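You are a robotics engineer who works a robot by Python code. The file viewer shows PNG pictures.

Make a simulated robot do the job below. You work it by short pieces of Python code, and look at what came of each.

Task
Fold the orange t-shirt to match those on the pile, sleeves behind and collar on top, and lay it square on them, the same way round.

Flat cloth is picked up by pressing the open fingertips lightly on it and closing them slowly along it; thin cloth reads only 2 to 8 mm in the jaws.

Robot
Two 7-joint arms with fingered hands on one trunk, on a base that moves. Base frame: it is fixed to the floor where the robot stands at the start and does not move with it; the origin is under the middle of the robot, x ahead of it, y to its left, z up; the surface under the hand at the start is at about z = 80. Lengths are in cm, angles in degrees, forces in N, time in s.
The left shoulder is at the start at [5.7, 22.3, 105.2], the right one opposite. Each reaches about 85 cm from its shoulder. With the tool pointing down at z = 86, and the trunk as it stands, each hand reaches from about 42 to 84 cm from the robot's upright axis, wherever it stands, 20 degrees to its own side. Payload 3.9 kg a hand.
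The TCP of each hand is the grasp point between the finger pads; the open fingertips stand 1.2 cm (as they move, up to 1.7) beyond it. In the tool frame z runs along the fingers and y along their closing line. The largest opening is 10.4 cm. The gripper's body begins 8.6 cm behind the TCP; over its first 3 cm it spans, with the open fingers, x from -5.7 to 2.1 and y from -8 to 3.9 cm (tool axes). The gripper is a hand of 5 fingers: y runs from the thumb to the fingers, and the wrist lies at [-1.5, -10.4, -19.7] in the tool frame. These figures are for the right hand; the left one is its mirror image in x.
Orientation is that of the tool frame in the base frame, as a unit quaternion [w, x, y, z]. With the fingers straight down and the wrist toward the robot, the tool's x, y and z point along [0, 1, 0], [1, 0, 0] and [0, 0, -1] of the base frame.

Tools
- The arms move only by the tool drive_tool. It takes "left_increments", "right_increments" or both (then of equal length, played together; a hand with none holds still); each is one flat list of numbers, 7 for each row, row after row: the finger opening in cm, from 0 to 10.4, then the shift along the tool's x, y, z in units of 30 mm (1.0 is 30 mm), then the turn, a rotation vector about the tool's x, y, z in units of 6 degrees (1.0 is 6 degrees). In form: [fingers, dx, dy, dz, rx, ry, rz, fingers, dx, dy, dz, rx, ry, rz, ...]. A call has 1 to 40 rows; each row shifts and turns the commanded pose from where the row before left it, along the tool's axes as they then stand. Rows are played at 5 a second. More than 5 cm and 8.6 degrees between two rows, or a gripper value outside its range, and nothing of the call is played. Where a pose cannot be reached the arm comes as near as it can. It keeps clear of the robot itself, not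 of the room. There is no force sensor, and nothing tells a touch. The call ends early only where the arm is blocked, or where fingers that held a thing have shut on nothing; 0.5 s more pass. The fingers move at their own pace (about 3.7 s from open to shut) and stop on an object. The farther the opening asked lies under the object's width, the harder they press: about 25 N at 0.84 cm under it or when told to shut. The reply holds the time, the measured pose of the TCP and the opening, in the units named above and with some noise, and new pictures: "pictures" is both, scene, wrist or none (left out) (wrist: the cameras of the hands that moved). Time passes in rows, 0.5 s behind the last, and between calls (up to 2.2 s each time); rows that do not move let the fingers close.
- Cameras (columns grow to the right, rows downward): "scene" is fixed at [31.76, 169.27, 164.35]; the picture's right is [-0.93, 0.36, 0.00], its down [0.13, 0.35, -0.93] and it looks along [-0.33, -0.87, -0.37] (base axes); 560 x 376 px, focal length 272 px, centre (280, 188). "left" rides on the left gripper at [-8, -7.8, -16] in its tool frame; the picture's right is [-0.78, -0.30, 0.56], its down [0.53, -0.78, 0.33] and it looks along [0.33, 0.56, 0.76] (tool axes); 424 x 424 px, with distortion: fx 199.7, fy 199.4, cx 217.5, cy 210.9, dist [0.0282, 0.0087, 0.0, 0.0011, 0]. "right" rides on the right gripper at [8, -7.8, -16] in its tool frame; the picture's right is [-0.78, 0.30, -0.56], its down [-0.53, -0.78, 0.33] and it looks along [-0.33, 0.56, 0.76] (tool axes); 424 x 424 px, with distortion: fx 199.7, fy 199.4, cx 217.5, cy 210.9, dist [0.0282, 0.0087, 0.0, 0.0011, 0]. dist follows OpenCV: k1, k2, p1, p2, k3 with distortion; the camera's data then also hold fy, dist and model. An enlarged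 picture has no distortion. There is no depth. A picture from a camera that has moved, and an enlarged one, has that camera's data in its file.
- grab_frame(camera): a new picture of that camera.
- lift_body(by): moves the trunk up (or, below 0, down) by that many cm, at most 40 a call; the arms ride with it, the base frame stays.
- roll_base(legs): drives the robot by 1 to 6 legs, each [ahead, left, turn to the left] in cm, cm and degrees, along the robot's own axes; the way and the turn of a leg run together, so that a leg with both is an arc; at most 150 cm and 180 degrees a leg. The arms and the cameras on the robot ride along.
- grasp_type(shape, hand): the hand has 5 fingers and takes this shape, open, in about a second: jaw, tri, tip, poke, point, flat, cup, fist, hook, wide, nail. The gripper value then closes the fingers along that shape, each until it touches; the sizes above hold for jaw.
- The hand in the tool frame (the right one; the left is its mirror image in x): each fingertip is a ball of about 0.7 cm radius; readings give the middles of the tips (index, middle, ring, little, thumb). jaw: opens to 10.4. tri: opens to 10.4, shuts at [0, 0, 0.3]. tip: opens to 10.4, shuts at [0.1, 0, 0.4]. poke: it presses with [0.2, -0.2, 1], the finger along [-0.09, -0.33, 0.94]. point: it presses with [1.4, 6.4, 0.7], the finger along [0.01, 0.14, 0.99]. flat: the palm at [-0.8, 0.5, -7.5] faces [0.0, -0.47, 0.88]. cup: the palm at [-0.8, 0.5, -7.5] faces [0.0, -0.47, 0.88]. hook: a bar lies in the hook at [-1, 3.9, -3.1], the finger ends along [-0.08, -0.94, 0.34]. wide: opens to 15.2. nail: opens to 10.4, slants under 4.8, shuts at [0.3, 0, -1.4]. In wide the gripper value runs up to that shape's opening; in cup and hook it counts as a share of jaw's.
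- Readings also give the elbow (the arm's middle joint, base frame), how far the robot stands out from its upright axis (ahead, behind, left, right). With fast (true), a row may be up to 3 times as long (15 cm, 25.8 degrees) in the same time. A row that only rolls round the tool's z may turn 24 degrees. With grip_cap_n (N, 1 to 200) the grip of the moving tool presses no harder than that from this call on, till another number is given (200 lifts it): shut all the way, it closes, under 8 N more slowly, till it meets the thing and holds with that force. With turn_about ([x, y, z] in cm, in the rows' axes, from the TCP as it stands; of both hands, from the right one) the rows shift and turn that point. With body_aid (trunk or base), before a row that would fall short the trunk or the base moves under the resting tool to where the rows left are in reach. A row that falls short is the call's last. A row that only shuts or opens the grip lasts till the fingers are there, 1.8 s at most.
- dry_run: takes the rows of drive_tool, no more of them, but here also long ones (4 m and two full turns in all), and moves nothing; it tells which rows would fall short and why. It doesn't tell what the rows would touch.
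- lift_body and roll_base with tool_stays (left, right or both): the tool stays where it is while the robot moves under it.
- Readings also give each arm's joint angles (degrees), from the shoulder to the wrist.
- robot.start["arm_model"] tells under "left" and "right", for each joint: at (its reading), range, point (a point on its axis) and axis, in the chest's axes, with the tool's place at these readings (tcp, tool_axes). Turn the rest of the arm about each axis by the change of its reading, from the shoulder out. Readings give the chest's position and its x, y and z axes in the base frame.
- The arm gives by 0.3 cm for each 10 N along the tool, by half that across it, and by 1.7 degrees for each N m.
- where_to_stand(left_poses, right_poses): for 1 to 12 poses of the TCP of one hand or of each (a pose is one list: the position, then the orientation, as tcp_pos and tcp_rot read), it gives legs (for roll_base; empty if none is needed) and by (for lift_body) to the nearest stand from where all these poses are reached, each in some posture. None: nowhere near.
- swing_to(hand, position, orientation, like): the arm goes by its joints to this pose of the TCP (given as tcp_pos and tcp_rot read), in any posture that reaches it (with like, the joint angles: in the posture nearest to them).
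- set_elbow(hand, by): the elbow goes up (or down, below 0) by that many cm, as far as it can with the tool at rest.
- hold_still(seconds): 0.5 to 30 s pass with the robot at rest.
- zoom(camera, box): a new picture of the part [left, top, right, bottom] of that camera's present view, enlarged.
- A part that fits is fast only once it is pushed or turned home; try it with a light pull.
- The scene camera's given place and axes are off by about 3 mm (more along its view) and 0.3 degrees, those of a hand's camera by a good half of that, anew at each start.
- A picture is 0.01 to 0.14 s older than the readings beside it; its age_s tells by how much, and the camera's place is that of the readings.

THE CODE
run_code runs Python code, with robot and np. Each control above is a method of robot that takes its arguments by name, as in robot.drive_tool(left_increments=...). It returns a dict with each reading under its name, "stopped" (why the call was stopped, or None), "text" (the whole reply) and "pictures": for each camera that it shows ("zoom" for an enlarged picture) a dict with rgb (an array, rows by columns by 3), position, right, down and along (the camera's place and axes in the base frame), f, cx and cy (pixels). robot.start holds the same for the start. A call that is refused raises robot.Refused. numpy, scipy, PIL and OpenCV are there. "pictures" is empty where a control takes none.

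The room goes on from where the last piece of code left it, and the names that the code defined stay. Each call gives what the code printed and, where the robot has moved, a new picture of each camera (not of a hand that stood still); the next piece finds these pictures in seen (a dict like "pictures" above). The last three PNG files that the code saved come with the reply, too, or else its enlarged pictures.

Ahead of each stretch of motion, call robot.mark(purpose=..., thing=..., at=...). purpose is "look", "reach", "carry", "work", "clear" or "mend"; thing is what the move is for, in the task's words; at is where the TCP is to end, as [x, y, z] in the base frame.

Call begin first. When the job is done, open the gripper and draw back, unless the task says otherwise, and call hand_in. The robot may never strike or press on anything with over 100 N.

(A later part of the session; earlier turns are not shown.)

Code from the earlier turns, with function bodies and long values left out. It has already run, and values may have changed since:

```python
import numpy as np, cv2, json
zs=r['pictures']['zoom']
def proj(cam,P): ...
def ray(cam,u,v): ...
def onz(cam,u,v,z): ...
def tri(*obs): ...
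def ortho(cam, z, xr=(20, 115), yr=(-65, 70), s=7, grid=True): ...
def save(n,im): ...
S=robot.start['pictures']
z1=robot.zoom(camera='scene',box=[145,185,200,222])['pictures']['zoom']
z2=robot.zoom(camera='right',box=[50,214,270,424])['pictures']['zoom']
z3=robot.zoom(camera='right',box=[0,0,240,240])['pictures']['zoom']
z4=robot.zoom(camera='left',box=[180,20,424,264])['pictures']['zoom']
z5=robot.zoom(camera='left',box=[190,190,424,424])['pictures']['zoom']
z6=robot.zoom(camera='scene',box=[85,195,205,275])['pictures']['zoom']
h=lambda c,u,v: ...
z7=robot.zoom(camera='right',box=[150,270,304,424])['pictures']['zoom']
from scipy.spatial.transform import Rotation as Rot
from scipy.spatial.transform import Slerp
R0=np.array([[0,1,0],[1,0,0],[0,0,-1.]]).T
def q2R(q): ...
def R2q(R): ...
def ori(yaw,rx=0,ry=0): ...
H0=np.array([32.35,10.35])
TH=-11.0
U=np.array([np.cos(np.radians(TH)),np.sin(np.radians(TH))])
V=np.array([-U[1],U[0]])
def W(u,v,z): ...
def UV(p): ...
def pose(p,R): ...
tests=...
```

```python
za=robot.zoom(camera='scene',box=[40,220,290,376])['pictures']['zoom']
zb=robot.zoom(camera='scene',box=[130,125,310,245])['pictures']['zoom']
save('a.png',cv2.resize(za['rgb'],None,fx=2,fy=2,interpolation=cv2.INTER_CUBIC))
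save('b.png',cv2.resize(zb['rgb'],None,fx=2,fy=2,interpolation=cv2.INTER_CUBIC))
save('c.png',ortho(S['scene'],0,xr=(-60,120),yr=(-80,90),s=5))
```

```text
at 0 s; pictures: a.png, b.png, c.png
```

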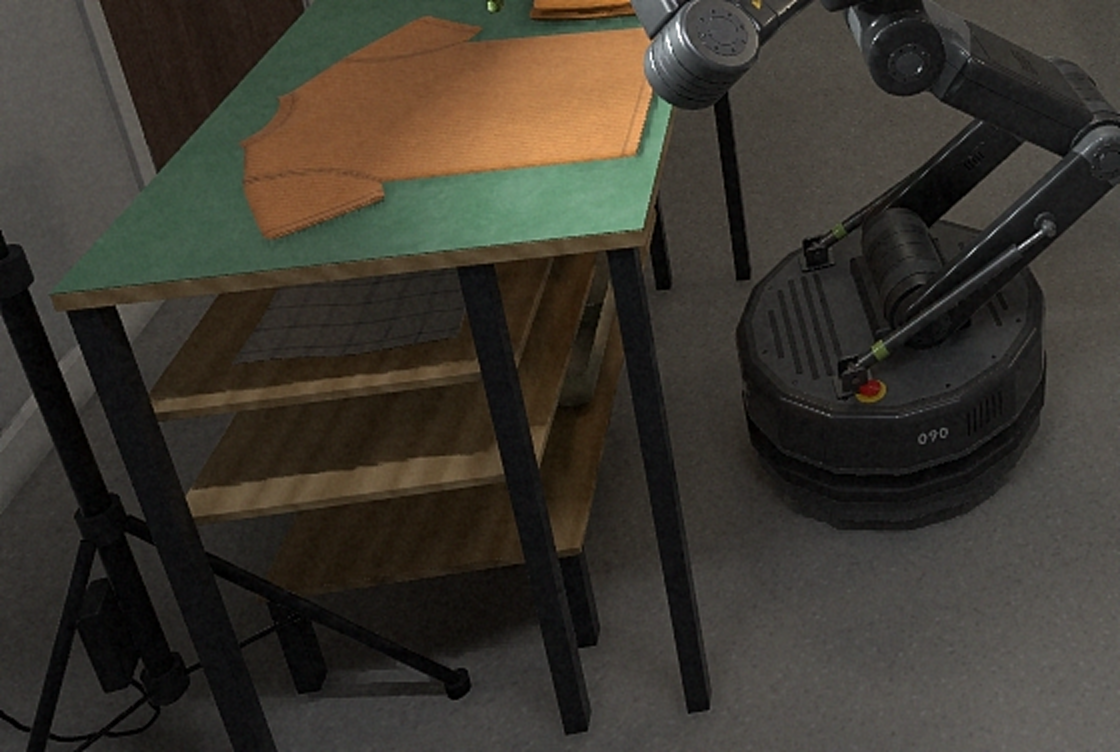

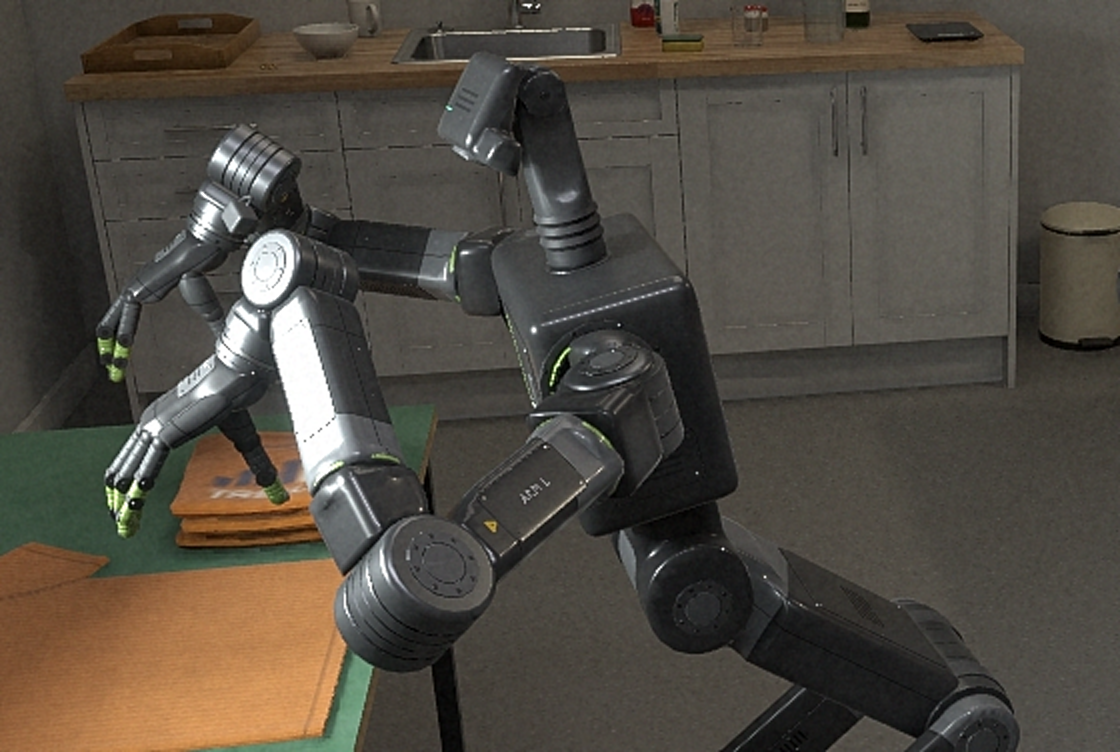

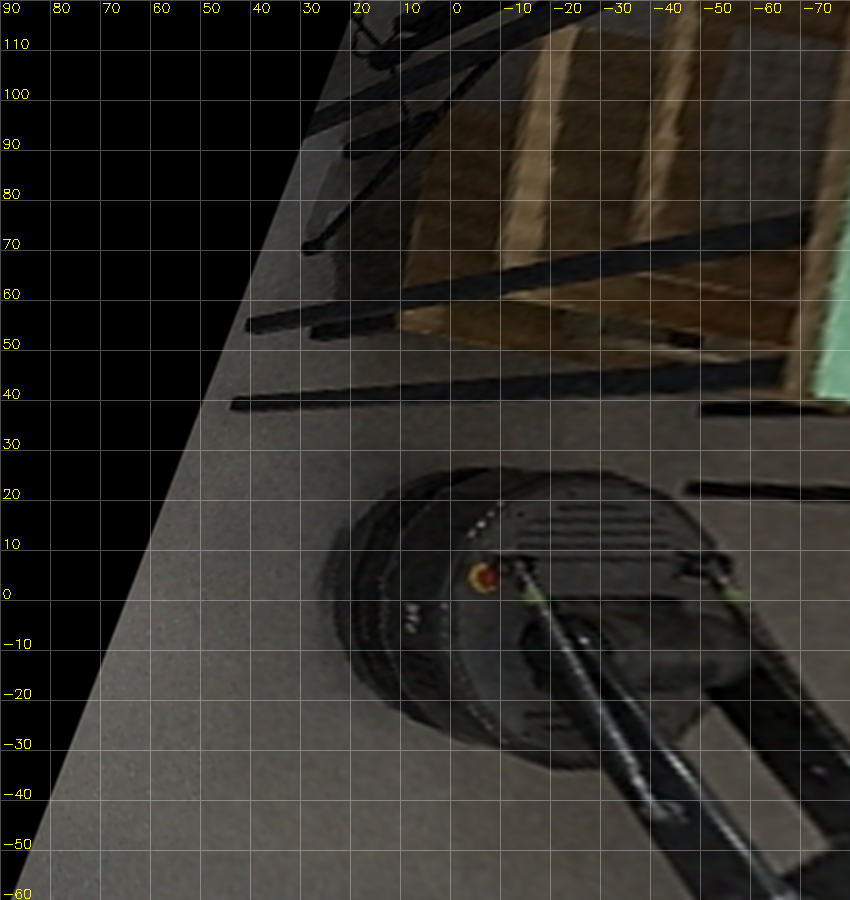

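```python
AM=robot.start['arm_model']
from scipy.optimize import least_squares
def rodr(a,t):
    a=np.asarray(a)/np.linalg.norm(a);K=np.array([[0,-a[2],a[1]],[a[2],0,-a[0]],[-a[1],a[0],0]])
    return np.eye(3)+np.sin(t)*K+(1-np.cos(t))*K@K
def fk(hand,q,full=False):
    m=AM[hand];R=np.eye(3);t=np.zeros(3);pts=[];axs=[]
    for i in range(7):
        p=np.array(m['point'][i]);pts.append(R@p+t);axs.append(R@np.array(m['axis'][i]))
        Ri=rodr(m['axis'][i],np.radians(q[i]-m['at'][i]));ti=p-Ri@p
        t=R@ti+t;R=R@Ri
    P=R@np.array(m['tcp'])+t;RR=R@np.array(m['tool_axes']).T
    return (P,RR,np.array(pts),np.array(axs)) if full else (P,RR)
C0=np.array(robot.start['chest position']);CR0=np.array(robot.start['chest axes']).T
def chest(bx=0,by=0,hd=0,dz=0):
    Rz=Rot.from_euler('z',hd,degrees=True).as_matrix()
    return Rz@C0+np.array([bx,by,dz]),Rz@CR0
for hnd in('left','right'):
    P,R=fk(hnd,robot.start[hnd+'_joint angles']);print(CR0@P+C0)
def ik(hand,p,R,ch,q0,it=60):
    c,CR=ch;pt=CR.T@(np.asarray(p)-c);Rt=CR.T@R
    lo,hi=np.array(AM[hand]['range']).T
    q=np.clip(np.array(q0,float),lo,hi)
    for k in range(it):
        P,RR,pts,axs=fk(hand,q,True)
        e=np.r_[pt-P,20*Rot.from_matrix(Rt@RR.T).as_rotvec()]
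        if np.linalg.norm(e)<0.03:break
        J=np.vstack([np.cross(axs,P-pts).T,20*axs.T])
        w=np.ones(7)
        for _ in range(3):
            Jw=J*w
            dq=w*(Jw.T@np.linalg.solve(Jw@Jw.T+1.0*np.eye(6),e))
            bad=((q<=lo+1e-6)&(dq<0))|((q>=hi-1e-6)&(dq>0))
            if not bad.any():break
            w[bad]=0
        dq=np.degrees(dq);dq*=min(1,15/ (np.abs(dq).max()+1e-9))
        q=np.clip(q+dq,lo,hi)
    P,RR,pts,axs=fk(hand,q,True)
    return q,np.linalg.norm(e),(CR@pts.T).T+c
QL=np.array(robot.start['left_joint angles']);QR=np.array(robot.start['right_joint angles'])
def show(hand,p,R,ch,q0):
    q,e,pts=ik(hand,p,R,ch,q0);print(hand,np.round(UV(p)),'err %.1f'%e,np.round(q),'elb',np.round(pts[3]),'wr',np.round(pts[5]));return q
for st in [(0,0,0,0),(8,5,-11,0),(10,8,-11,0),(10,8,-11,8)]:
    ch=chest(*st);print('stand',st)
    for k,(l,r_) in tests.items():
        if k in('far','near','Lfold90'):continue
        print(' ',k)
        q=QL
        for ps in l:q=show('left',ps[:3],q2R(ps[3:]),ch,q)
        q=QR
        for ps in r_:q=show('right',ps[:3],q2R(ps[3:]),ch,q)
```

```text
[ 42.28  22.72 102.05]
[ 45.32 -15.19 102.45]
stand (0, 0, 0, 0)
  Lfold
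left [37. 26.] err 2.4 [ 88.  21. -47.  20.  84. -75. -70.] elb [ 36.  33. 100.] wr [ 66.  37. 100.]
left [37. -6.] err 0.0 [ 95. -10. -51.   7.  84. -75. -69.] elb [ 38.  15. 104.] wr [ 67.   8. 103.]
right [ 3. 16.] err 0.0 [  82.  -10.  -81.   83. -117.   64. -168.] elb [ 36. -14.  96.] wr [ 38.  15. 100.]
right [3. 3.] err 0.0 [  82.   12.  -77.  112. -114.   69. -162.] elb [ 37. -27.  96.] wr [ 35.   2. 103.]
  Rfold
left [  3. -16.] err 0.0 [ 65.  19. -65. 119.  74. -79. -13.] elb [32. 31. 88.] wr [ 36.   4. 100.]
left [ 3. -3.] err 0.0 [ 64.  41. -53. 124.  91. -81. -28.] elb [27. 43. 91.] wr [ 38.  17. 103.]
right [ 37. -26.] err 7.7 [ 129.   37. -147.   92.  -90.   10. -172.] elb [ 30. -41. 117.] wr [ 52. -28. 100.]
right [37.  6.] err 8.6 [ 109.    4. -118.   54.  -80.   32. -172.] elb [ 38. -23. 110.] wr [ 60.  -3. 102.]
  hem
left [2. 8.] err 0.0 [ 43.  67. -40. 142.  63. -67.  20.] elb [15. 52. 95.] wr [ 30.  26. 100.]
left [48.  8.] err 5.8 [ 89.   2. -54.  18.  73. -57. -39.] elb [ 38.  22. 100.] wr [68. 17. 99.]
right [ 2. -8.] err 0.0 [  77.   18.  -85.  138. -144.  103.  -96.] elb [ 35. -31.  93.] wr [ 24.  -3. 100.]
right [48. -8.] err 1.8 [  97.    4.  -99.   30.  -90.   44. -172.] elb [ 39. -23. 103.] wr [ 66. -12. 100.]
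stand (8, 5, -11, 0)
  Lfold
left [37. 26.] err 0.0 [ 65.  51. -40.  71.  87. -75. -42.] elb [41. 46. 94.] wr [ 70.  39. 100.]
left [37. -6.] err 0.0 [ 76.  20. -53.  75.  76. -76. -26.] elb [48. 30. 94.] wr [ 67.   8. 103.]
right [ 3. 16.] err 0.0 [  80.  -13.  -86.   98. -120.   66. -159.] elb [ 40. -14.  95.] wr [ 38.  15. 100.]
right [3. 3.] err 0.0 [  82.    9.  -81.  124. -116.   70. -156.] elb [ 39. -27.  96.] wr [ 35.   2. 103.]
  Rfold
left [  3. -16.] err 0.0 [ 63.  18. -69. 133.  60. -82.  11.] elb [45. 29. 87.] wr [ 36.   4. 100.]
left [ 3. -3.] err 0.7 [ 57.  45. -51. 144.  81. -80.  -4.] elb [41. 44. 90.] wr [ 39.  16. 103.]
right [ 37. -26.] err 7.3 [ 128.   32. -147.  100.  -94.    7. -172.] elb [ 31. -39. 117.] wr [ 52. -27.  98.]
right [37.  6.] err 8.5 [ 110.    3. -113.   66.  -83.   34. -172.] elb [ 41. -24. 110.] wr [ 63.  -4. 103.]
  hem
left [2. 8.] err 7.5 [ 11.  55.  -4. 144.  72. -84.  14.] elb [25. 52. 86.] wr [40. 29. 99.]
left [48.  8.] err 0.0 [ 73.  19. -34.  56.  52. -73. -18.] elb [48. 30. 93.] wr [ 75.  17. 101.]
right [ 2. -8.] err 1.7 [  83.   11.  -93.  144. -139.  104.  -89.] elb [ 39. -28.  96.] wr [ 25.  -2. 101.]
right [48. -8.] err 0.1 [  98.    4.  -98.   44.  -90.   46. -172.] elb [ 41. -25. 104.] wr [ 69. -12. 101.]
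stand (10, 8, -11, 0)
  Lfold
left [37. 26.] err 0.0 [ 63.  52. -40.  79.  85. -73. -35.] elb [42. 50. 94.] wr [ 70.  39. 100.]
left [37. -6.] err 0.0 [ 76.  18. -54.  77.  73. -75. -21.] elb [50. 31. 93.] wr [ 67.   8. 103.]
right [ 3. 16.] err 0.0 [  79.   -9.  -86.  107. -122.   69. -156.] elb [ 42. -14.  94.] wr [ 38.  15. 100.]
right [3. 3.] err 0.0 [  81.   14.  -81.  132. -116.   72. -155.] elb [ 40. -27.  95.] wr [ 35.   2. 103.]
  Rfold
left [  3. -16.] err 0.0 [ 65.  12. -74. 130.  56. -81.  17.] elb [47. 28. 87.] wr [ 36.   4. 100.]
left [ 3. -3.] err 0.9 [ 60.  36. -56. 144.  75. -82.   4.] elb [45. 42. 88.] wr [ 39.  16. 103.]
right [ 37. -26.] err 7.6 [ 129.   38. -147.  103.  -98.    9. -172.] elb [ 31. -38. 117.] wr [ 52. -26.  98.]
right [37.  6.] err 6.9 [ 104.   11. -101.   73.  -94.   42. -172.] elb [ 42. -25. 107.] wr [ 63.  -3. 103.]
  hem
left [2. 8.] err 8.8 [  22.   27.  -10.  144.   58. -115.   15.] elb [31. 41. 77.] wr [ 42.  25. 100.]
left [48.  8.] err 0.0 [ 68.  12. -23.  62.  40. -79. -17.] elb [49. 29. 90.] wr [ 75.  17. 101.]
right [ 2. -8.] err 4.2 [  91.   12.  -96.  144. -130.   99.  -85.] elb [ 42. -26. 100.] wr [ 28.   1. 101.]
right [48. -8.] err 0.0 [  94.   12.  -89.   55. -101.   51. -169.] elb [ 42. -26. 102.] wr [ 69. -12. 101.]
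stand (10, 8, -11, 8)
  Lfold
left [37. 26.] err 0.0 [ 57.  50. -44.  75.  86. -64. -41.] elb [41. 49. 99.] wr [ 70.  39. 100.]
left [37. -6.] err 0.0 [ 69.  18. -58.  74.  71. -67. -26.] elb [49. 32. 98.] wr [ 67.   8. 103.]
right [ 3. 16.] err 0.0 [  72.   -7.  -94.  103. -130.   60. -157.] elb [ 41. -15.  98.] wr [ 38.  15. 100.]
right [3. 3.] err 0.0 [  75.   17.  -93.  128. -128.   62. -157.] elb [ 39. -28. 100.] wr [ 35.   2. 103.]
  Rfold
left [  3. -16.] err 0.0 [ 56.  16. -81. 126.  46. -73.   9.] elb [44. 31. 91.] wr [ 36.   4. 100.]
left [ 3. -3.] err 0.0 [ 57.  44. -74. 142.  59. -66.   0.] elb [42. 46. 97.] wr [ 38.  17. 103.]
right [ 37. -26.] err 6.5 [ 118.   35. -147.   96. -103.    3. -172.] elb [ 34. -38. 120.] wr [ 52. -27.  99.]
right [37.  6.] err 4.6 [ 102.    5. -115.   70.  -92.   29. -172.] elb [ 43. -22. 114.] wr [ 63.  -2. 103.]
  hem
left [2. 8.] err 6.0 [ -9.  40. -13. 144.  40. -74.   5.] elb [18. 50. 89.] wr [37. 28. 97.]
left [48.  8.] err 0.0 [ 63.  13. -28.  57.  43. -68. -19.] elb [48. 30. 96.] wr [ 75.  17. 101.]
right [ 2. -8.] err 1.8 [  68.   22. -106.  144. -164.   98.  -96.] elb [ 35. -30.  97.] wr [ 25.  -2. 100.]
right [48. -8.] err 0.0 [  88.   10.  -92.   49. -101.   43. -171.] elb [ 42. -25. 107.] wr [ 69. -12. 101.]
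at 0 s; pictures: none, as the robot has not moved
```

```python
def quat_state(st,hand): return np.array(st[hand+'_tcp_pos'],float),q2R(st[hand+'_tcp_rot'])
def rows_from(p0,R0_,poses):
    out=[];p=np.array(p0,float);R=R0_.copy()
    for (pp,RR,g) in poses:
        d=R.T@(np.array(pp)-p)/3.0
        r=np.degrees(Rot.from_matrix(R.T@RR).as_rotvec())/6.0
        out+= [float(g)]+[float(a) for a in d]+[float(a) for a in r]
        p=np.array(pp,float);R=RR
    return out
pl,Rl=quat_state(robot.start,'left');pr,Rr=quat_state(robot.start,'right')
def dry(l=None,r=None):
    kw={}
    if l: kw['left_increments']=rows_from(pl,Rl,l)
    if r: kw['right_increments']=rows_from(pr,Rr,r)
    o=robot.dry_run(**kw);print(o['text']);return o
o=dry(r=[(W(37,-26,86),ori(68),5),(W(37,-26,80.5),ori(68),5)])
print({k:v for k,v in o.items() if k not in('text','pictures')})
o=dry(l=[(W(37,26,86),ori(-70),5),(W(37,26,80.5),ori(-70),5)],r=[(W(3,16,86),ori(79),5),(W(3,16,80.5),ori(79),5)])
for sp in (8,7,6):
    o=dry(l=[(W(25,sp,86),ori(-11),5)],r=[(W(25,-sp,86),ori(-11),5)])
o=dry(l=[(W(2,8,81),ori(-11),5)],r=[(W(2,-8,81),ori(-11),5)])
o=dry(l=[(W(2,8,81),ori(-41),5)],r=[(W(2,-8,81),ori(19),5)])
```

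```text
right hand would fall short: row 1, 2 (row 1: joint 7 at its end (1 is at the shoulder); short by 10.6 cm and 29.0 degrees; another posture of the arm reaches the last pose; with body_aid the robot looks for a place from which the rows are in reach)
right fingertips at the last pose, as now bent (base frame): [[65.2, -16.7, 80.3], [66.8, -17.2, 80.2], [68.4, -17.8, 80.6], [69.7, -18.6, 82.5], [61.4, -27.7, 80.4]]
{'stopped': None, 'right hand would fall short': 'row 1, 2 (row 1: joint 7 at its end (1 is at the shoulder); short by 10.6 cm and 29.0 degrees; another posture of the arm reaches the last pose; with body_aid the robot looks for a place from which the rows are in reach)', 'right fingertips at the last pose, as now bent (base frame)': [[65.2, -16.7, 80.3], [66.8, -17.2, 80.2], [68.4, -17.8, 80.6], [69.7, -18.6, 82.5], [61.4, -27.7, 80.4]]}
left hand would fall short: row 1, 2 (row 1: the arm is stretched; short by 3.8 cm and 7.0 degrees; the last pose is in reach with the trunk moved by -15.0 cm; with body_aid the robot looks for a place from which the rows are in reach)
left fingertips at the last pose, as now bent (base frame): [[75.0, 23.2, 80.3], [76.6, 23.7, 80.3], [78.2, 24.2, 80.7], [79.5, 25.0, 82.6], [71.5, 34.4, 80.4]]
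right fingertips at the last pose, as now bent (base frame): [[38.8, 31.3, 80.3], [40.5, 31.0, 80.2], [42.1, 30.7, 80.6], [43.6, 30.2, 82.5], [37.1, 19.7, 80.4]]
every row is in reach
left fingertips at the last pose, as now bent (base frame): [[63.9, 11.7, 85.8], [64.3, 13.4, 85.7], [64.8, 15.0, 86.1], [64.7, 16.6, 88.0], [52.5, 14.6, 85.9]]
right fingertips at the last pose, as now bent (base frame): [[61.1, -2.8, 85.8], [60.8, -4.5, 85.7], [60.5, -6.2, 86.1], [60.0, -7.6, 88.0], [49.5, -1.2, 85.9]]
every row is in reach
left fingertips at the last pose, as now bent (base frame): [[63.7, 10.8, 85.8], [64.2, 12.4, 85.7], [64.6, 14.1, 86.1], [64.6, 15.6, 88.0], [52.4, 13.6, 85.9]]
right fingertips at the last pose, as now bent (base frame): [[61.3, -1.8, 85.8], [61.0, -3.5, 85.7], [60.7, -5.2, 86.1], [60.2, -6.6, 88.0], [49.7, -0.2, 85.9]]
every row is in reach
left fingertips at the last pose, as now bent (base frame): [[63.6, 9.8, 85.8], [64.0, 11.4, 85.7], [64.4, 13.1, 86.1], [64.4, 14.6, 88.0], [52.2, 12.6, 85.9]]
right fingertips at the last pose, as now bent (base frame): [[61.5, -0.9, 85.8], [61.2, -2.6, 85.7], [60.9, -4.2, 86.1], [60.4, -5.7, 88.0], [49.9, 0.8, 85.9]]
left hand would fall short: row 1 (row 1: joint 4 at its end (1 is at the shoulder); short by 10.2 cm and 5.0 degrees; the last pose is in reach with the trunk moved by 5.0 cm; with body_aid the robot looks for a place from which the rows are in reach)
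left fingertips at the last pose, as now bent (base frame): [[41.3, 16.1, 80.8], [41.8, 17.7, 80.7], [42.2, 19.4, 81.1], [42.2, 20.9, 83.0], [30.0, 18.9, 80.9]]
right fingertips at the last pose, as now bent (base frame): [[38.5, 1.6, 80.8], [38.3, -0.1, 80.7], [38.0, -1.8, 81.1], [37.5, -3.2, 83.0], [26.9, 3.2, 80.9]]
every row is in reach
left fingertips at the last pose, as now bent (base frame): [[39.8, 13.5, 80.8], [40.9, 14.7, 80.7], [42.1, 16.0, 81.1], [42.9, 17.3, 83.0], [31.3, 21.6, 80.9]]
right fingertips at the last pose, as now bent (base frame): [[38.0, 4.5, 80.8], [38.6, 3.0, 80.7], [39.2, 1.4, 81.1], [39.5, -0.1, 83.0], [27.1, 0.2, 80.9]]
at 0 s; pictures: scene
```

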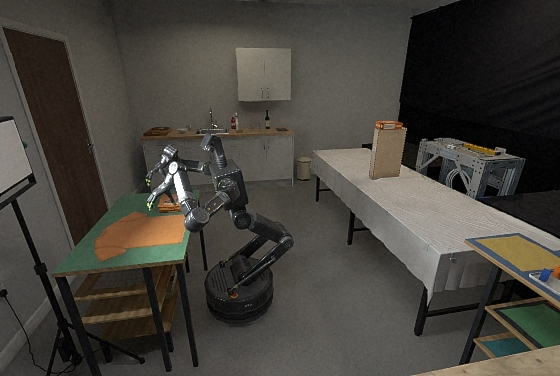

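```python
def ik_sw(hand,p,R,ch,q0,ez,it=80):
    # IK with a soft wish for the elbow height
    c,CR=ch;lo,hi=np.array(AM[hand]['range']).T
    def f(q):
        P,RR,pts,axs=fk(hand,q,True)
        Pw=CR@P+c;el=CR@pts[3]+c
        m=np.maximum(0,8-np.minimum(q-lo,hi-q))
        return np.r_[Pw-p,20*Rot.from_matrix(R@(CR@RR).T).as_rotvec(),0.02*(el[2]-ez),0.02*m]
    s=least_squares(f,np.clip(q0,lo+.1,hi-.1),bounds=(lo,hi),max_nfev=40,x_scale=10)
    P,RR,pts,axs=fk(hand,s.x,True)
    return s.x,np.linalg.norm(s.fun[:6]),(CR@pts.T).T+c
def stand(d,v=0,hd=TH,dz=0):
    p=W(-d,v,0);return chest(p[0]+.36,p[1]+.24,hd,dz)
Q0=np.array([70,35,-55,100,80,-75,0.])
for d in (21,24,27):
  for dz in (0,8):
    ch=stand(d,dz=dz);print('d',d,'dz',dz)
    for nm,(u,v,z,yaw) in dict(far0=(36,26,80.2,-70),far1=(36,-6,82,-80),far2=(36,-6,82,-100),near0=(3,-16.5,80.2,-90),near1=(3,-3,82,-90),hem0=(2,8,81,-30),hem1=(47,8,82,-10)).items():
        q,e,pts=ik_sw('left',W(u,v,z),ori(TH+yaw),ch,Q0,100)
        print('  ',nm,'err %.1f'%e,np.round(q),'elb',np.round(pts[3]))
```

```text
d 21 dz 0
   far0 err 0.0 [ 84.  53. -75.  80. 108. -65. -51.] elb [ 47.  56. 100.]
   far1 err 0.0 [ 90.  13. -80.  70.  95. -61. -28.] elb [ 54.  35. 100.]
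   far2 err 0.0 [ 90.   7. -77.  56. 105. -72. -56.] elb [ 54.  31. 100.]
   near0 err 0.0 [ 91.   1. -94. 120.  60. -59.  35.] elb [ 54.  28. 100.]
   near1 err 0.0 [ 90.  28. -90. 141.  65. -60.  27.] elb [ 54.  43. 100.]
   hem0 err 7.9 [  83.   23.  -85.  144.   58. -104.   85.] elb [53. 40. 97.]
   hem1 err 0.0 [ 89.  22. -79.  72.  54. -66.  44.] elb [ 54.  40. 100.]
d 21 dz 8
   far0 err 0.0 [ 63.  46. -53.  75.  94. -68. -55.] elb [ 46.  54. 100.]
   far1 err 0.0 [ 74.  10. -67.  66.  80. -64. -34.] elb [ 52.  34. 100.]
   far2 err 0.0 [ 74.   2. -58.  51.  83. -77. -62.] elb [ 51.  29. 100.]
   near0 err 0.0 [ 76.   3. -99. 115.  48. -58.  28.] elb [ 51.  29. 100.]
   near1 err 0.0 [ 73.  29. -94. 136.  50. -60.  19.] elb [ 51.  44. 100.]
   hem0 err 5.6 [  66.   31. -101.  144.   20.  -96.   80.] elb [48. 46. 97.]
   hem1 err 0.0 [ 73.  18. -65.  68.  39. -65.  38.] elb [ 52.  38. 100.]
d 24 dz 0
   far0 err 0.0 [ 86.  48. -76.  70. 109. -67. -55.] elb [ 46.  54. 100.]
   far1 err 0.0 [ 90.   9. -78.  59.  97. -63. -36.] elb [ 51.  33. 100.]
   far2 err 0.0 [ 89.   1. -71.  42. 102. -77. -64.] elb [ 51.  28. 100.]
   near0 err 0.0 [ 91.   3. -93. 116.  64. -57.  28.] elb [ 51.  30. 100.]
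   near1 err 0.0 [ 89.  29. -89. 136.  70. -58.  19.] elb [ 50.  45. 100.]
   hem0 err 6.3 [ 82.  32. -83. 144.  55. -96.  76.] elb [49. 46. 97.]
   hem1 err 0.0 [ 89.  17. -77.  62.  55. -63.  37.] elb [ 51.  38. 100.]
d 24 dz 8
   far0 err 0.0 [ 66.  41. -52.  65.  93. -71. -59.] elb [ 45.  52. 100.]
   far1 err 0.0 [ 74.   5. -60.  55.  78. -67. -42.] elb [ 49.  31. 100.]
   far2 err 0.0 [ 75.  -7. -41.  35.  69. -83. -73.] elb [ 48.  25. 101.]
   near0 err 0.0 [ 76.   5. -96. 112.  53. -56.  22.] elb [ 49.  31. 100.]
   near1 err 0.0 [ 73.  30. -90. 132.  56. -59.  12.] elb [ 48.  46. 100.]
   hem0 err 4.0 [ 62.  39. -93. 144.  22. -88.  71.] elb [44. 51. 97.]
   hem1 err 0.0 [ 74.  12. -59.  57.  38. -62.  30.] elb [ 49.  35. 100.]
d 27 dz 0
   far0 err 0.0 [ 87.  42. -75.  59. 110. -70. -59.] elb [ 45.  52. 100.]
   far1 err 0.0 [ 89.   3. -73.  46.  96. -66. -44.] elb [ 48.  30. 100.]
   far2 err 0.0 [ 93. -13. -51.  10.  86. -83. -81.] elb [ 45.  22. 103.]
   near0 err 0.0 [ 91.   5. -92. 112.  68. -55.  21.] elb [ 48.  31. 100.]
   near1 err 0.0 [ 89.  31. -87. 131.  74. -57.  12.] elb [ 47.  46. 100.]
   hem0 err 4.5 [ 82.  38. -83. 144.  52. -90.  72.] elb [45. 50. 97.]
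   hem1 err 0.0 [ 89.  11. -73.  48.  55. -61.  29.] elb [ 48.  35. 100.]
d 27 dz 8
   far0 err 0.0 [ 69.  34. -48.  54.  89. -74. -64.] elb [ 44.  49. 100.]
   far1 err 0.0 [ 74.  -4. -46.  40.  68. -71. -53.] elb [ 45.  27. 100.]
   far2 err 0.7 [ 88. -13. -83.   8. 116. -74. -87.] elb [ 45.  21. 107.]
   near0 err 0.0 [ 76.   6. -94. 107.  57. -55.  15.] elb [ 46.  32. 100.]
   near1 err 0.0 [ 72.  31. -87. 127.  62. -58.   5.] elb [ 44.  46. 100.]
   hem0 err 2.2 [ 63.  43. -91. 144.  22. -83.  69.] elb [40. 53. 98.]
   hem1 err 0.0 [ 75.   5. -50.  43.  35. -59.  20.] elb [ 46.  32. 101.]
at 0 s; pictures: none, as the robot has not moved
```

```python
def leg_to(st,x,y,hd):
    x0,y0,h0=st['robot x, y, heading'];th=np.radians(hd-h0);c,s=np.cos(np.radians(h0)),np.sin(np.radians(h0))
    d=np.array([c*(x-x0)+s*(y-y0),-s*(x-x0)+c*(y-y0)])
    if abs(th)>1e-4:
        Vm=np.array([[np.sin(th),-(1-np.cos(th))],[1-np.cos(th),np.sin(th)]])/th
        d=np.linalg.solve(Vm,d)
    return [float(d[0]),float(d[1]),float(hd-h0)]
b=W(-25,0,0);leg=leg_to(robot.start,b[0],b[1],TH);print(leg)
robot.mark(purpose='reach',thing='orange t-shirt',at=[float(a) for a in W(36,-26,88)])
st=robot.roll_base(legs=[leg]);print(st['text'])
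```

```text
[6.683969225209595, 16.09183958383443, -11.1]
time_s: 1.9
left_tcp_pos: [54.29, 29.94, 101.85]
left_tcp_rot: [0.0, 0.772, 0.636, -0.001]
left_opening: 10.36
left_shape: jaw
left_fingertips: [[-0.56, 5.8, 0.3], [1.11, 5.96, 0.4], [2.84, 5.99, 0.03], [4.34, 5.66, -1.97], [-0.02, -5.87, 0.17]]
left_joint angles: [88.2, 51.5, -37.3, 128.6, 73.7, -115.2, 60.0]
left_elbow: [43.7, 56.8, 102.6]
right_tcp_pos: [50.06, -7.86, 102.27]
right_tcp_rot: [0.0, 0.772, 0.636, -0.002]
right_opening: 10.36
right_shape: jaw
right_fingertips: [[0.63, 5.78, 0.3], [-1.07, 5.88, 0.39], [-2.76, 5.92, -0.02], [-4.32, 5.77, -1.95], [0.03, -5.91, 0.17]]
right_joint angles: [98.7, 40.0, -52.9, 121.8, -109.8, 112.8, -111.6]
right_elbow: [31.5, -31.8, 106.0]
trunk travel left (down, up): [-17.6, 21.5]
robot x, y, heading: [8.59, 15.66, -10.9]
stands out: [53.0, 42.0, 55.0, 50.0]
chest position: [10.22, 15.32, 105.78]
chest axes: [[0.9679, -0.1876, -0.167], [0.1901, 0.9818, -0.0011], [0.1642, -0.0307, 0.9859]]
at 2 s; pictures: scene, right, left
```

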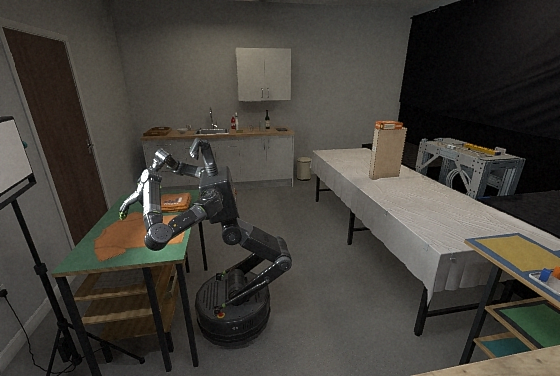

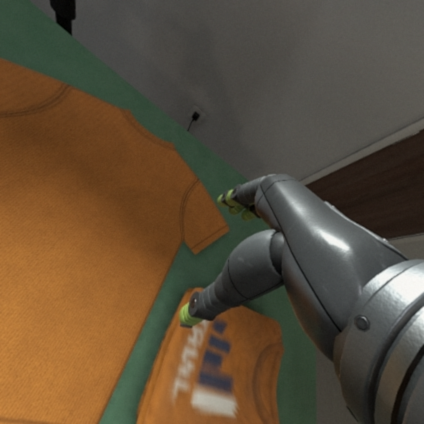

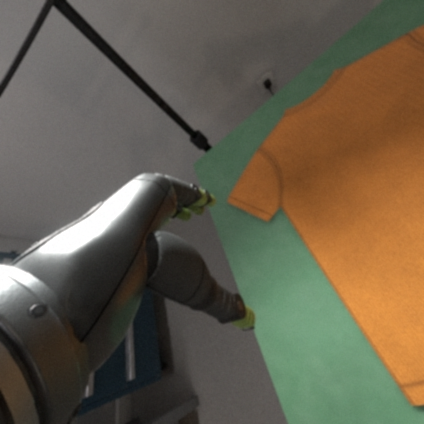

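```python
S1=dict(seen)
zp=robot.zoom(camera='scene',box=[140,180,210,227])['pictures']['zoom']
zq=robot.zoom(camera='right',box=[120,244,300,424])['pictures']['zoom']
save('a.png',cv2.resize(zp['rgb'],None,fx=2,fy=2,interpolation=cv2.INTER_CUBIC))
save('b.png',cv2.resize(zq['rgb'],None,fx=2,fy=2,interpolation=cv2.INTER_CUBIC))
def ch_of(st): return np.array(st['chest position']),np.array(st['chest axes']).T
ch=ch_of(st)
qa=np.array(st['right_joint angles'])
for z in (90,96):
    q,e,pts=ik_sw('right',W(35,-25.5,z),ori(TH+65),ch,Q0,103);print(np.round(q),e)
    for t in np.linspace(0,1,9):
        P,RR=fk('right',qa+(q-qa)*t);print('  ',np.round(ch[1]@P+ch[0]),np.round((ch[1]@RR)[:,2],2))
def orthoUV(cam,z,ur=(-8,58),vr=(-36,36),s=12):
    us=ur[1]-(np.arange(int((ur[1]-ur[0])*s))+.5)/s; vs=vr[1]-(np.arange(int((vr[1]-vr[0])*s))+.5)/s
    A,B=np.meshgrid(us,vs,indexing='ij')
    XY=H0+A[...,None]*U+B[...,None]*V
    uv=proj(cam,np.concatenate([XY,np.full(A.shape+(1,),z)],-1))
    uv=np.nan_to_num(uv,nan=-10).astype(np.float32)
    im=cv2.remap(np.ascontiguousarray(cam['rgb']),uv[...,0]-.5,uv[...,1]-.5,cv2.INTER_CUBIC)
    ov=im.copy()
    for x in range(int(np.ceil(ur[0]/5))*5,int(ur[1])+1,5):
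        r=int((ur[1]-x)*s);cv2.line(ov,(0,r),(im.shape[1],r),(255,255,255) if x%10==0 else (150,150,150),1)
    for y in range(int(np.ceil(vr[0]/5))*5,int(vr[1])+1,5):
        c=int((vr[1]-y)*s);cv2.line(ov,(c,0),(c,im.shape[0]),(255,255,255) if y%10==0 else (150,150,150),1)
    im=cv2.addWeighted(ov,.3,im,.7,0)
    for x in range(int(np.ceil(ur[0]/10))*10,int(ur[1])+1,10): cv2.putText(im,str(x),(2,int((ur[1]-x)*s)-2),0,.45,(255,255,0),1)
    for y in range(int(np.ceil(vr[0]/10))*10,int(vr[1])+1,10): cv2.putText(im,str(y),(int((vr[1]-y)*s)+2,12),0,.45,(255,255,0),1)
    return im
save('c.png',np.hstack([orthoUV(S1['left'],79.4,s=9),orthoUV(S1['right'],79.4,s=9)]))
```

```text
[ 92.  49. -69.  73. 106. -76. -43.] 9.654056130915304e-12
   [ 50.  -8. 102.] [-0. -0. -1.]
   [ 47.   2. 103.] [-0.3   0.49 -0.81]
   [ 45.   9. 112.] [-0.49  0.84 -0.23]
   [ 50.   8. 124.] [-0.29  0.82  0.49]
   [ 61.  -1. 130.] [0.24 0.42 0.87]
   [ 73. -13. 125.] [ 0.76 -0.12  0.64]
   [ 77. -23. 111.] [ 0.9  -0.44 -0.06]
   [ 72. -25.  97.] [ 0.57 -0.36 -0.74]
   [ 62. -21.  90.] [-0.  0. -1.]
[ 92.  44. -54.  71.  98. -88. -39.] 8.049735254108504e-13
   [ 50.  -8. 102.] [-0. -0. -1.]
   [ 47.   3. 104.] [-0.26  0.53 -0.8 ]
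   [ 46.   9. 115.] [-0.44  0.88 -0.19]
   [ 51.   7. 128.] [-0.28  0.79  0.55]
   [ 61.  -4. 136.] [0.21 0.3  0.93]
   [ 72. -17. 131.] [ 0.7  -0.26  0.67]
   [ 77. -25. 117.] [ 0.85 -0.53 -0.06]
   [ 72. -25. 102.] [ 0.55 -0.37 -0.75]
   [ 62. -21.  96.] [-0.  0. -1.]
at 2 s; pictures: a.png, b.png, c.png
```

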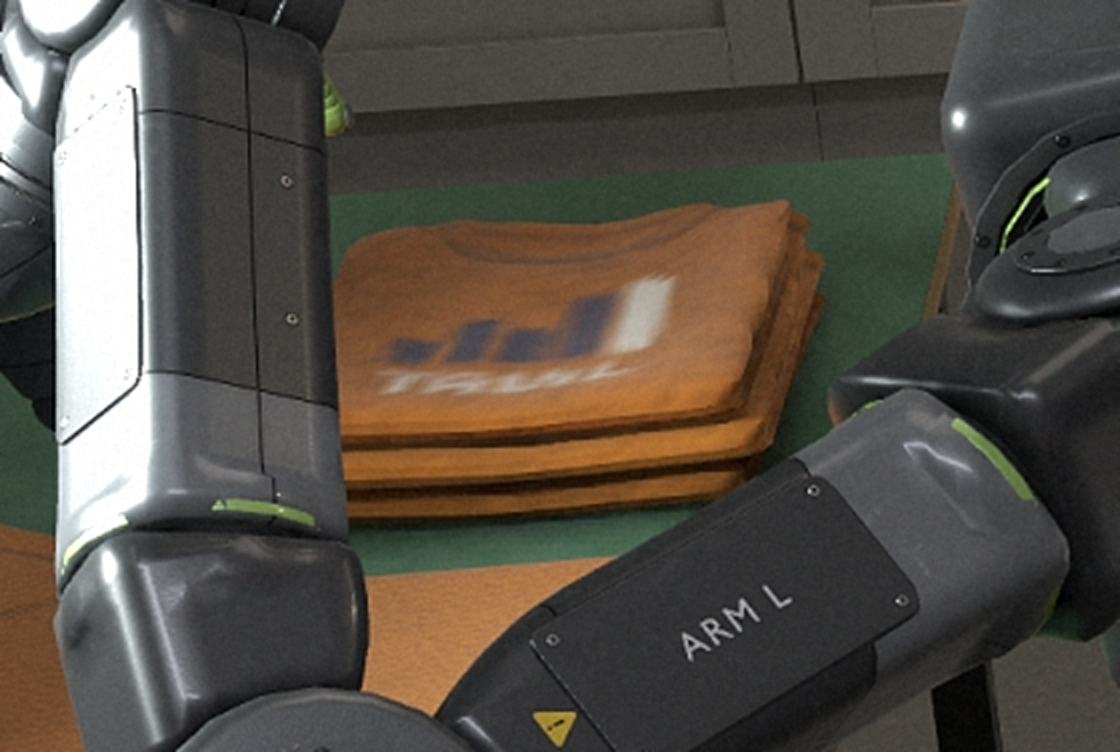

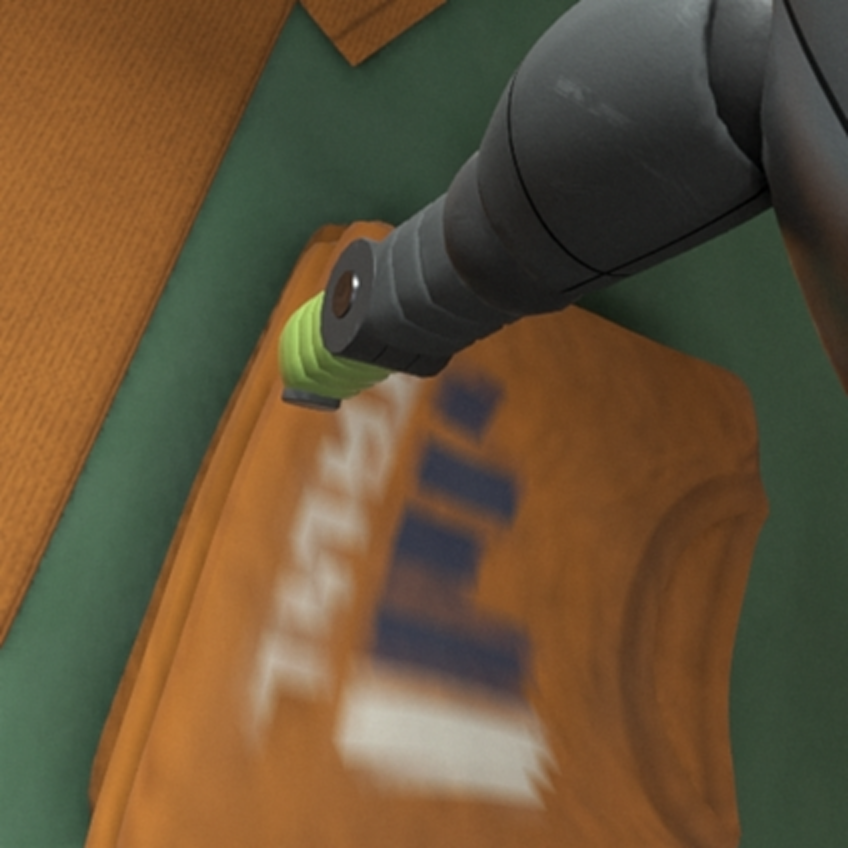

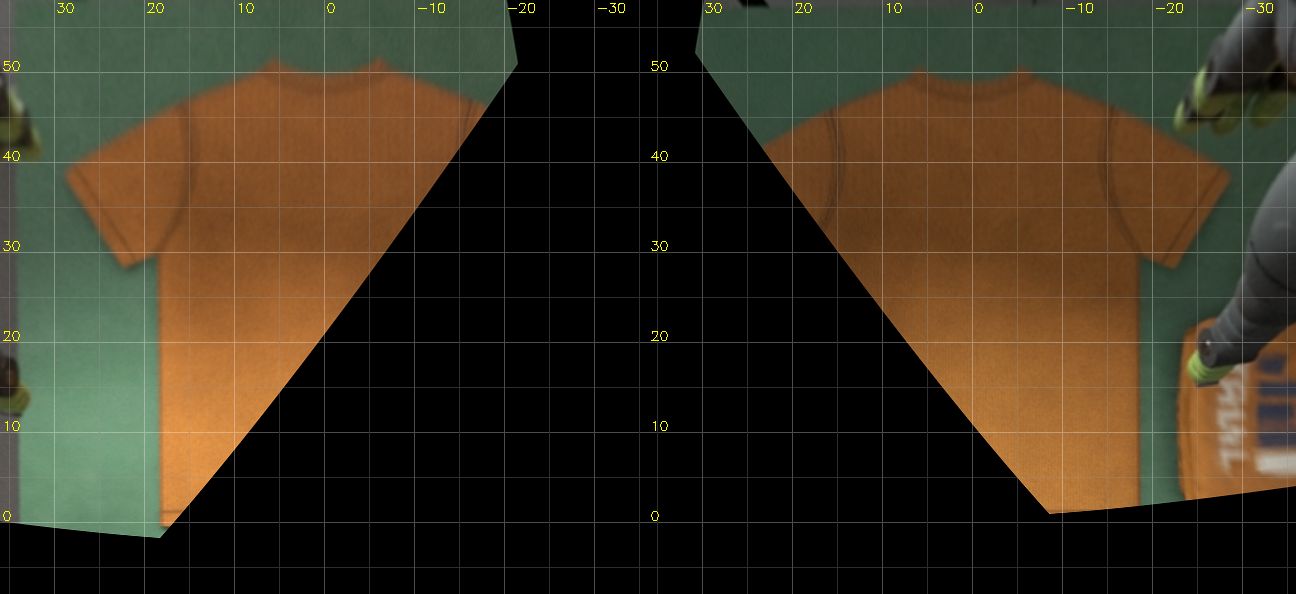

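```python
from scipy.optimize import minimize
qT,e,pts=ik_sw('right',W(35,-25.5,89),ori(TH+65),ch,Q0,103)
lo,hi=np.array(AM['right']['range']).T
def seg(q1,q2,n=9):
    out=[]
    for t in np.linspace(0,1,n):
        P,RR,pts,_=fk('right',q1+(q2-q1)*t,True);out.append((ch[1]@P+ch[0],ch[1]@RR,ch[1]@pts[3]+ch[0]))
    return out
def cost(qm):
    s=seg(qa,qm)+seg(qm,qT)[1:]
    P=np.array([a[0] for a in s]);E=np.array([a[2] for a in s])
    rot=sum(np.linalg.norm(Rot.from_matrix(a[1].T@b[1]).as_rotvec()) for a,b in zip(s,s[1:]))
    return np.linalg.norm(np.diff(P,axis=0),axis=1).sum()+0.5*np.linalg.norm(np.diff(E,axis=0),axis=1).sum()+8*rot+5*np.maximum(0,89-P[:,2]).sum()
best=[]
for j5 in(-100,0,80):
    q0=np.array([110,40,-110,85,j5,0,-150+(-100-j5)*-0.5])
    s=minimize(cost,np.clip(q0,lo+5,hi-5),bounds=list(zip(lo+5,hi-5)),method='L-BFGS-B',options=dict(maxiter=60,eps=0.05));best.append((s.fun,s.x));print(s.fun,np.round(s.x))
qm=min(best,key=lambda a:a[0])[1]
for a in seg(qa,qm)+seg(qm,qT)[1:]:print(np.round(a[0]),np.round(a[1][:,2],2),np.round(a[2]))
```

```text
137.64158846807294 [ 94.  50. -92.  87. -12.  60.  10.]
136.9161028865955 [ 94.  51. -89.  91. -12.  46.  39.]
136.56755144091213 [ 97.  55. -88. 107. -27.  27.  67.]
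[ 50.  -8. 102.] [-0. -0. -1.] [ 32. -32. 106.]
[ 50.  -3. 100.] [-0.09  0.36 -0.93] [ 31. -32. 106.]
[49.  1. 99.] [-0.11  0.67 -0.73] [ 30. -33. 106.]
[50.  3. 99.] [-0.02  0.89 -0.46] [ 29. -34. 105.]
[51.  5. 99.] [ 0.19  0.96 -0.23] [ 28. -34. 105.]
[ 53.   5. 100.] [ 0.46  0.88 -0.12] [ 28. -35. 105.]
[55.  4. 99.] [ 0.67  0.72 -0.17] [ 27. -35. 105.]
[57.  3. 98.] [ 0.76  0.55 -0.36] [ 26. -36. 104.]
[59.  0. 96.] [ 0.68  0.46 -0.57] [ 25. -36. 104.]
[ 65.  -3. 101.] [ 0.83  0.35 -0.43] [ 25. -36. 104.]
[ 71.  -9. 103.] [ 0.91  0.15 -0.39] [ 26. -36. 104.]
[ 74. -16. 103.] [ 0.88 -0.07 -0.47] [ 26. -36. 104.]
[ 75. -21. 100.] [ 0.75 -0.23 -0.61] [ 26. -36. 104.]
[ 74. -25.  95.] [ 0.56 -0.29 -0.77] [ 27. -35. 104.]
[ 71. -26.  91.] [ 0.34 -0.26 -0.9 ] [ 27. -35. 103.]
[ 66. -24.  89.] [ 0.15 -0.15 -0.98] [ 27. -35. 103.]
[ 62. -21.  89.] [-0.  0. -1.] [ 27. -35. 103.]
at 2 s; pictures: none, as the robot has not moved
```

```python
pl,Rl=quat_state(st,'left');pr,Rr=quat_state(st,'right')
def dry(l=None,r=None,v=False):
    kw={}
    if l: kw['left_increments']=rows_from(pl,Rl,l)
    if r: kw['right_increments']=rows_from(pr,Rr,r)
    o=robot.dry_run(**kw);print('\n'.join(t for t in o['text'].split('\n') if v or 'fingertips' not in t));return o
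for y0,y1 in((30,30),(40,40),(45,50),(50,60),(57,70),(30,80),(-90,-60),(-60,-60)):
    print(y0,y1)
    dry(r=[(W(36,-26,86),ori(TH+y0),4),(W(36,-26,80.3),ori(TH+y0),4),(W(36,-10,92),ori(TH+(y0+y1)/2),4),(W(36,6,82),ori(TH+y1),4)])
print('left near')
dry(l=[(W(3,-16.5,86),ori(TH-90),4),(W(3,-16.5,80.3),ori(TH-90),4),(W(3,-10,86),ori(TH-90),4),(W(3,-3.5,82),ori(TH-90),4)])
```

```text
30 30
right hand would fall short: row 2 (row 2: joint 7 at its end (1 is at the shoulder); short by 3.8 cm and 1.0 degrees; another posture of the arm reaches the last pose; with body_aid the robot looks for a place from which the rows are in reach)
40 40
right hand would fall short: row 1, 2, 3 (row 1: joint 7 at its end (1 is at the shoulder); short by 4.8 cm and 8.0 degrees; another posture of the arm reaches the last pose; with body_aid the robot looks for a place from which the rows are in reach)
45 50
right hand would fall short: row 1, 2, 3, 4 (row 1: joint 7 at its end (1 is at the shoulder); short by 6.1 cm and 12.0 degrees; another posture of the arm reaches the last pose; with body_aid the robot looks for a place from which the rows are in reach)
50 60
right hand would fall short: row 1, 2, 3, 4 (row 1: joint 7 at its end (1 is at the shoulder); short by 7.3 cm and 14.0 degrees; another posture of the arm reaches the last pose; with body_aid the robot looks for a place from which the rows are in reach)
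57 70
right hand would fall short: row 1, 2, 3, 4 (row 1: joint 7 at its end (1 is at the shoulder); short by 9.1 cm and 20.0 degrees; another posture of the arm reaches the last pose; with body_aid the robot looks for a place from which the rows are in reach)
30 80
right hand would fall short: row 2, 3, 4 (row 2: joint 7 at its end (1 is at the shoulder); short by 4.8 cm and 1.0 degrees; another posture of the arm reaches the last pose; with body_aid the robot looks for a place from which the rows are in reach)
-90 -60
every row is in reach
-60 -60
every row is in reach
left near
every row is in reach
at 2 s; pictures: scene
```

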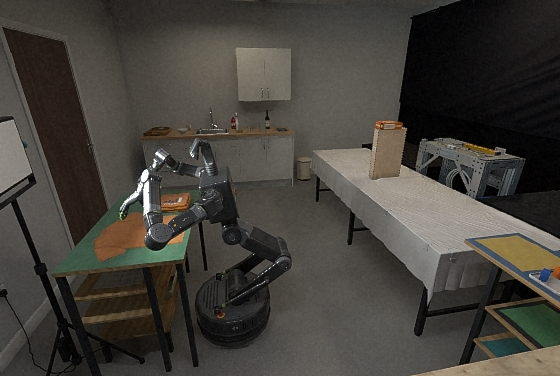

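```python
from scipy.interpolate import CubicSpline, PchipInterpolator
CMD={'left':[pl.copy(),Rl.copy(),10.4],'right':[pr.copy(),Rr.copy(),10.4]}
def sync(st,hands=('left','right')):
    for hd in hands:
        p,R=quat_state(st,hd);CMD[hd][0]=p;CMD[hd][1]=R
def path(hand,keys,n,ease=True,ts=None):
    # keys: list of (p,R,g); smooth path from the commanded pose, n rows
    P=np.array([CMD[hand][0]]+[k[0] for k in keys]);Rs=[CMD[hand][1]]+[k[1] for k in keys];G=np.array([CMD[hand][2]]+[k[2] for k in keys])
    if ts is None:
        d=np.linalg.norm(np.diff(P,axis=0),axis=1)
        a=np.array([np.degrees(np.linalg.norm(Rot.from_matrix(x.T@y).as_rotvec())) for x,y in zip(Rs,Rs[1:])])
        t=np.r_[0,np.cumsum(np.maximum(np.maximum(d,a*0.5),1e-3))];t/=t[-1]
    else: t=np.r_[0,ts]
    s=np.arange(1,n+1)/n
    if ease: s=0.45*s+0.55*(0.5-0.5*np.cos(np.pi*s))
    s=np.clip(s,0,1)
    Pi=PchipInterpolator(t,P)(s);Ri=Slerp(t,Rot.from_matrix(np.array(Rs)))(s).as_matrix();Gi=np.interp(s,t,G)
    return [(Pi[i],Ri[i],float(np.clip(Gi[i],0,10.4))) for i in range(n)]
def kwrows(l,r):
    kw={}
    if l: kw['left_increments']=rows_from(CMD['left'][0],CMD['left'][1],l)
    if r: kw['right_increments']=rows_from(CMD['right'][0],CMD['right'][1],r)
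    return kw
def dry(l=None,r=None,v=False):
    kw=kwrows(l,r)
    for k,a in kw.items():
        a=np.array(a).reshape(-1,7);print(k,'max step %.1f cm %.1f deg'%(3*np.linalg.norm(a[:,1:4],axis=1).max(),6*np.linalg.norm(a[:,4:],axis=1).max()))
    o=robot.dry_run(**kw);print('\n'.join(t for t in o['text'].split('\n') if v or 'fingertips' not in t));return o
def rep(o):
    print('t',o['time_s'],'stopped',o['stopped'],'chest',o['chest position'],'base',o['robot x, y, heading'])
    for hd in('left','right'):
        p,R=quat_state(o,hd)
        print(hd,'uv',UV(p),'z %.2f'%p[2],'err',p-CMD[hd][0],'rot err %.1f'%np.degrees(np.linalg.norm(Rot.from_matrix(CMD[hd][1].T@R).as_rotvec())),'open',o[hd+'_opening'],'elb',o[hd+'_elbow'],'q',np.round(o[hd+'_joint angles']))
        print('    tips',o[hd+'_fingertips'])
def go(l=None,r=None,**k):
    global st
    o=robot.drive_tool(**kwrows(l,r),**k)
    if l: CMD['left']=[np.array(l[-1][0]),l[-1][1].copy(),l[-1][2]]
    if r: CMD['right']=[np.array(r[-1][0]),r[-1][1].copy(),r[-1][2]]
    st=o;rep(o)
    if o['stopped']: print(o['text'])
    return o
for y0,y1 in((-123,-57),(-110,-60),(-100,-70)):
    dry(r=[(W(37.3,-25,86),ori(TH+y0),4),(W(37.3,-25,80.3),ori(TH+y0),4),(W(37.3,-10,92),ori(TH+(y0+y1)/2),4),(W(37.3,4.5,82),ori(TH+y1),4)])
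    for p,y in((W(37.3,-25,80.3),y0),(W(37.3,4.5,82),y1)):
        q,e,pts=ik_sw('right',p,ori(TH+y),ch,np.array([90,20,-70,70,-100,90,-30.]),101);print('   ',np.round(q),round(e,1),np.round(pts[3]))
```

```text
right_increments max step 25.4 cm 123.0 deg
every row is in reach
    [ 102.   10. -115.   36.  -89.  109.  -35.] 0.0 [ 41. -17. 106.]
    [  91.  -14.  -80.   43. -139.  106.  -72.] 0.0 [ 42.  -3. 101.]
right_increments max step 25.4 cm 110.0 deg
every row is in reach
    [ 100.   16. -105.   49. -103.  109.  -40.] 0.0 [ 40. -20. 105.]
    [  92.  -16.  -80.   40. -139.  106.  -71.] 0.0 [ 42.  -3. 101.]
right_increments max step 25.4 cm 100.0 deg
every row is in reach
    [  98.   20.  -99.   57. -111.  109.  -45.] 0.0 [ 39. -22. 104.]
    [  94.  -23.  -85.   25. -132.  105.  -67.] 0.0 [ 41.   1. 103.]
at 2 s; pictures: scene
```

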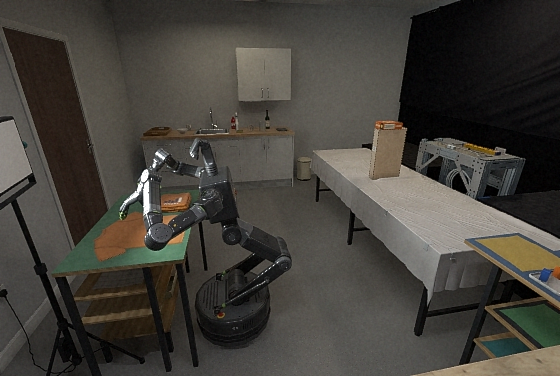

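```python
gR=(37.3,-24.9);gL=(1.8,-16.2)
l=path('left',[(W(8,-5,92),ori(TH-65),5.5),(W(*gL,83.5),ori(TH-90),3.6)],16)
r=path('right',[(W(34,-23,92),ori(TH-80),5.5),(W(*gR,83.5),ori(TH-115),4.0)],16)
o=dry(l,r)
```

```text
left_increments max step 3.8 cm 7.8 deg
right_increments max step 2.2 cm 9.4 deg
every row is in reach
at 2 s; pictures: scene
```

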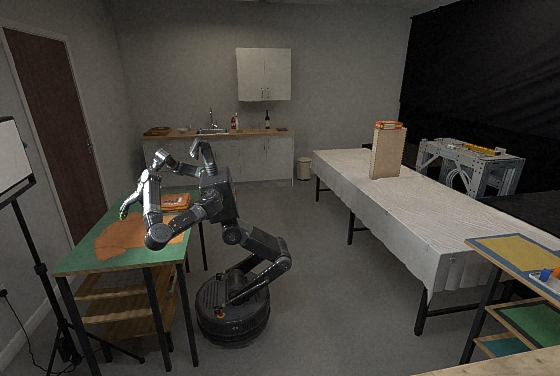

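```python
l=path('left',[(W(8,-5,92),ori(TH-65),5.5),(W(*gL,83.5),ori(TH-90),3.6)],19)
r=path('right',[(W(34,-23,92),ori(TH-80),5.5),(W(*gR,83.5),ori(TH-115),4.0)],19)
robot.mark(purpose='reach',thing='right sleeve and hem corner of the orange t-shirt',at=[float(a) for a in W(*gR,80.4)])
o=go(l,r)
```

```text
t 6.9 stopped None chest [10.24, 15.1, 105.76] base [8.59, 15.66, -10.9]
left uv [  1.7  -16.22] z 83.57 err [-0.11 -0.    0.07] rot err 0.3 open 3.77 elb [48.8, 29.5, 95.8] q [ 82.   2. -81. 118.  64. -72.  23.]
    tips [[-0.57, 2.47, 0.38], [1.05, 2.44, 0.37], [2.78, 2.66, 0.02], [4.34, 2.69, -1.22], [-0.06, -2.68, 0.33]]
right uv [ 37.26 -25.01] z 83.60 err [-0.06 -0.1   0.1 ] rot err 0.4 open 4.03 elb [39.9, -19.3, 109.3] q [ 108.   14. -118.   47.  -88.  107.  -37.]
    tips [[0.62, 2.7, 0.36], [-1.08, 2.74, 0.41], [-2.7, 2.83, -0.05], [-4.2, 3.05, -1.25], [-0.01, -2.78, 0.32]]
at 7 s; pictures: scene, right, left
```

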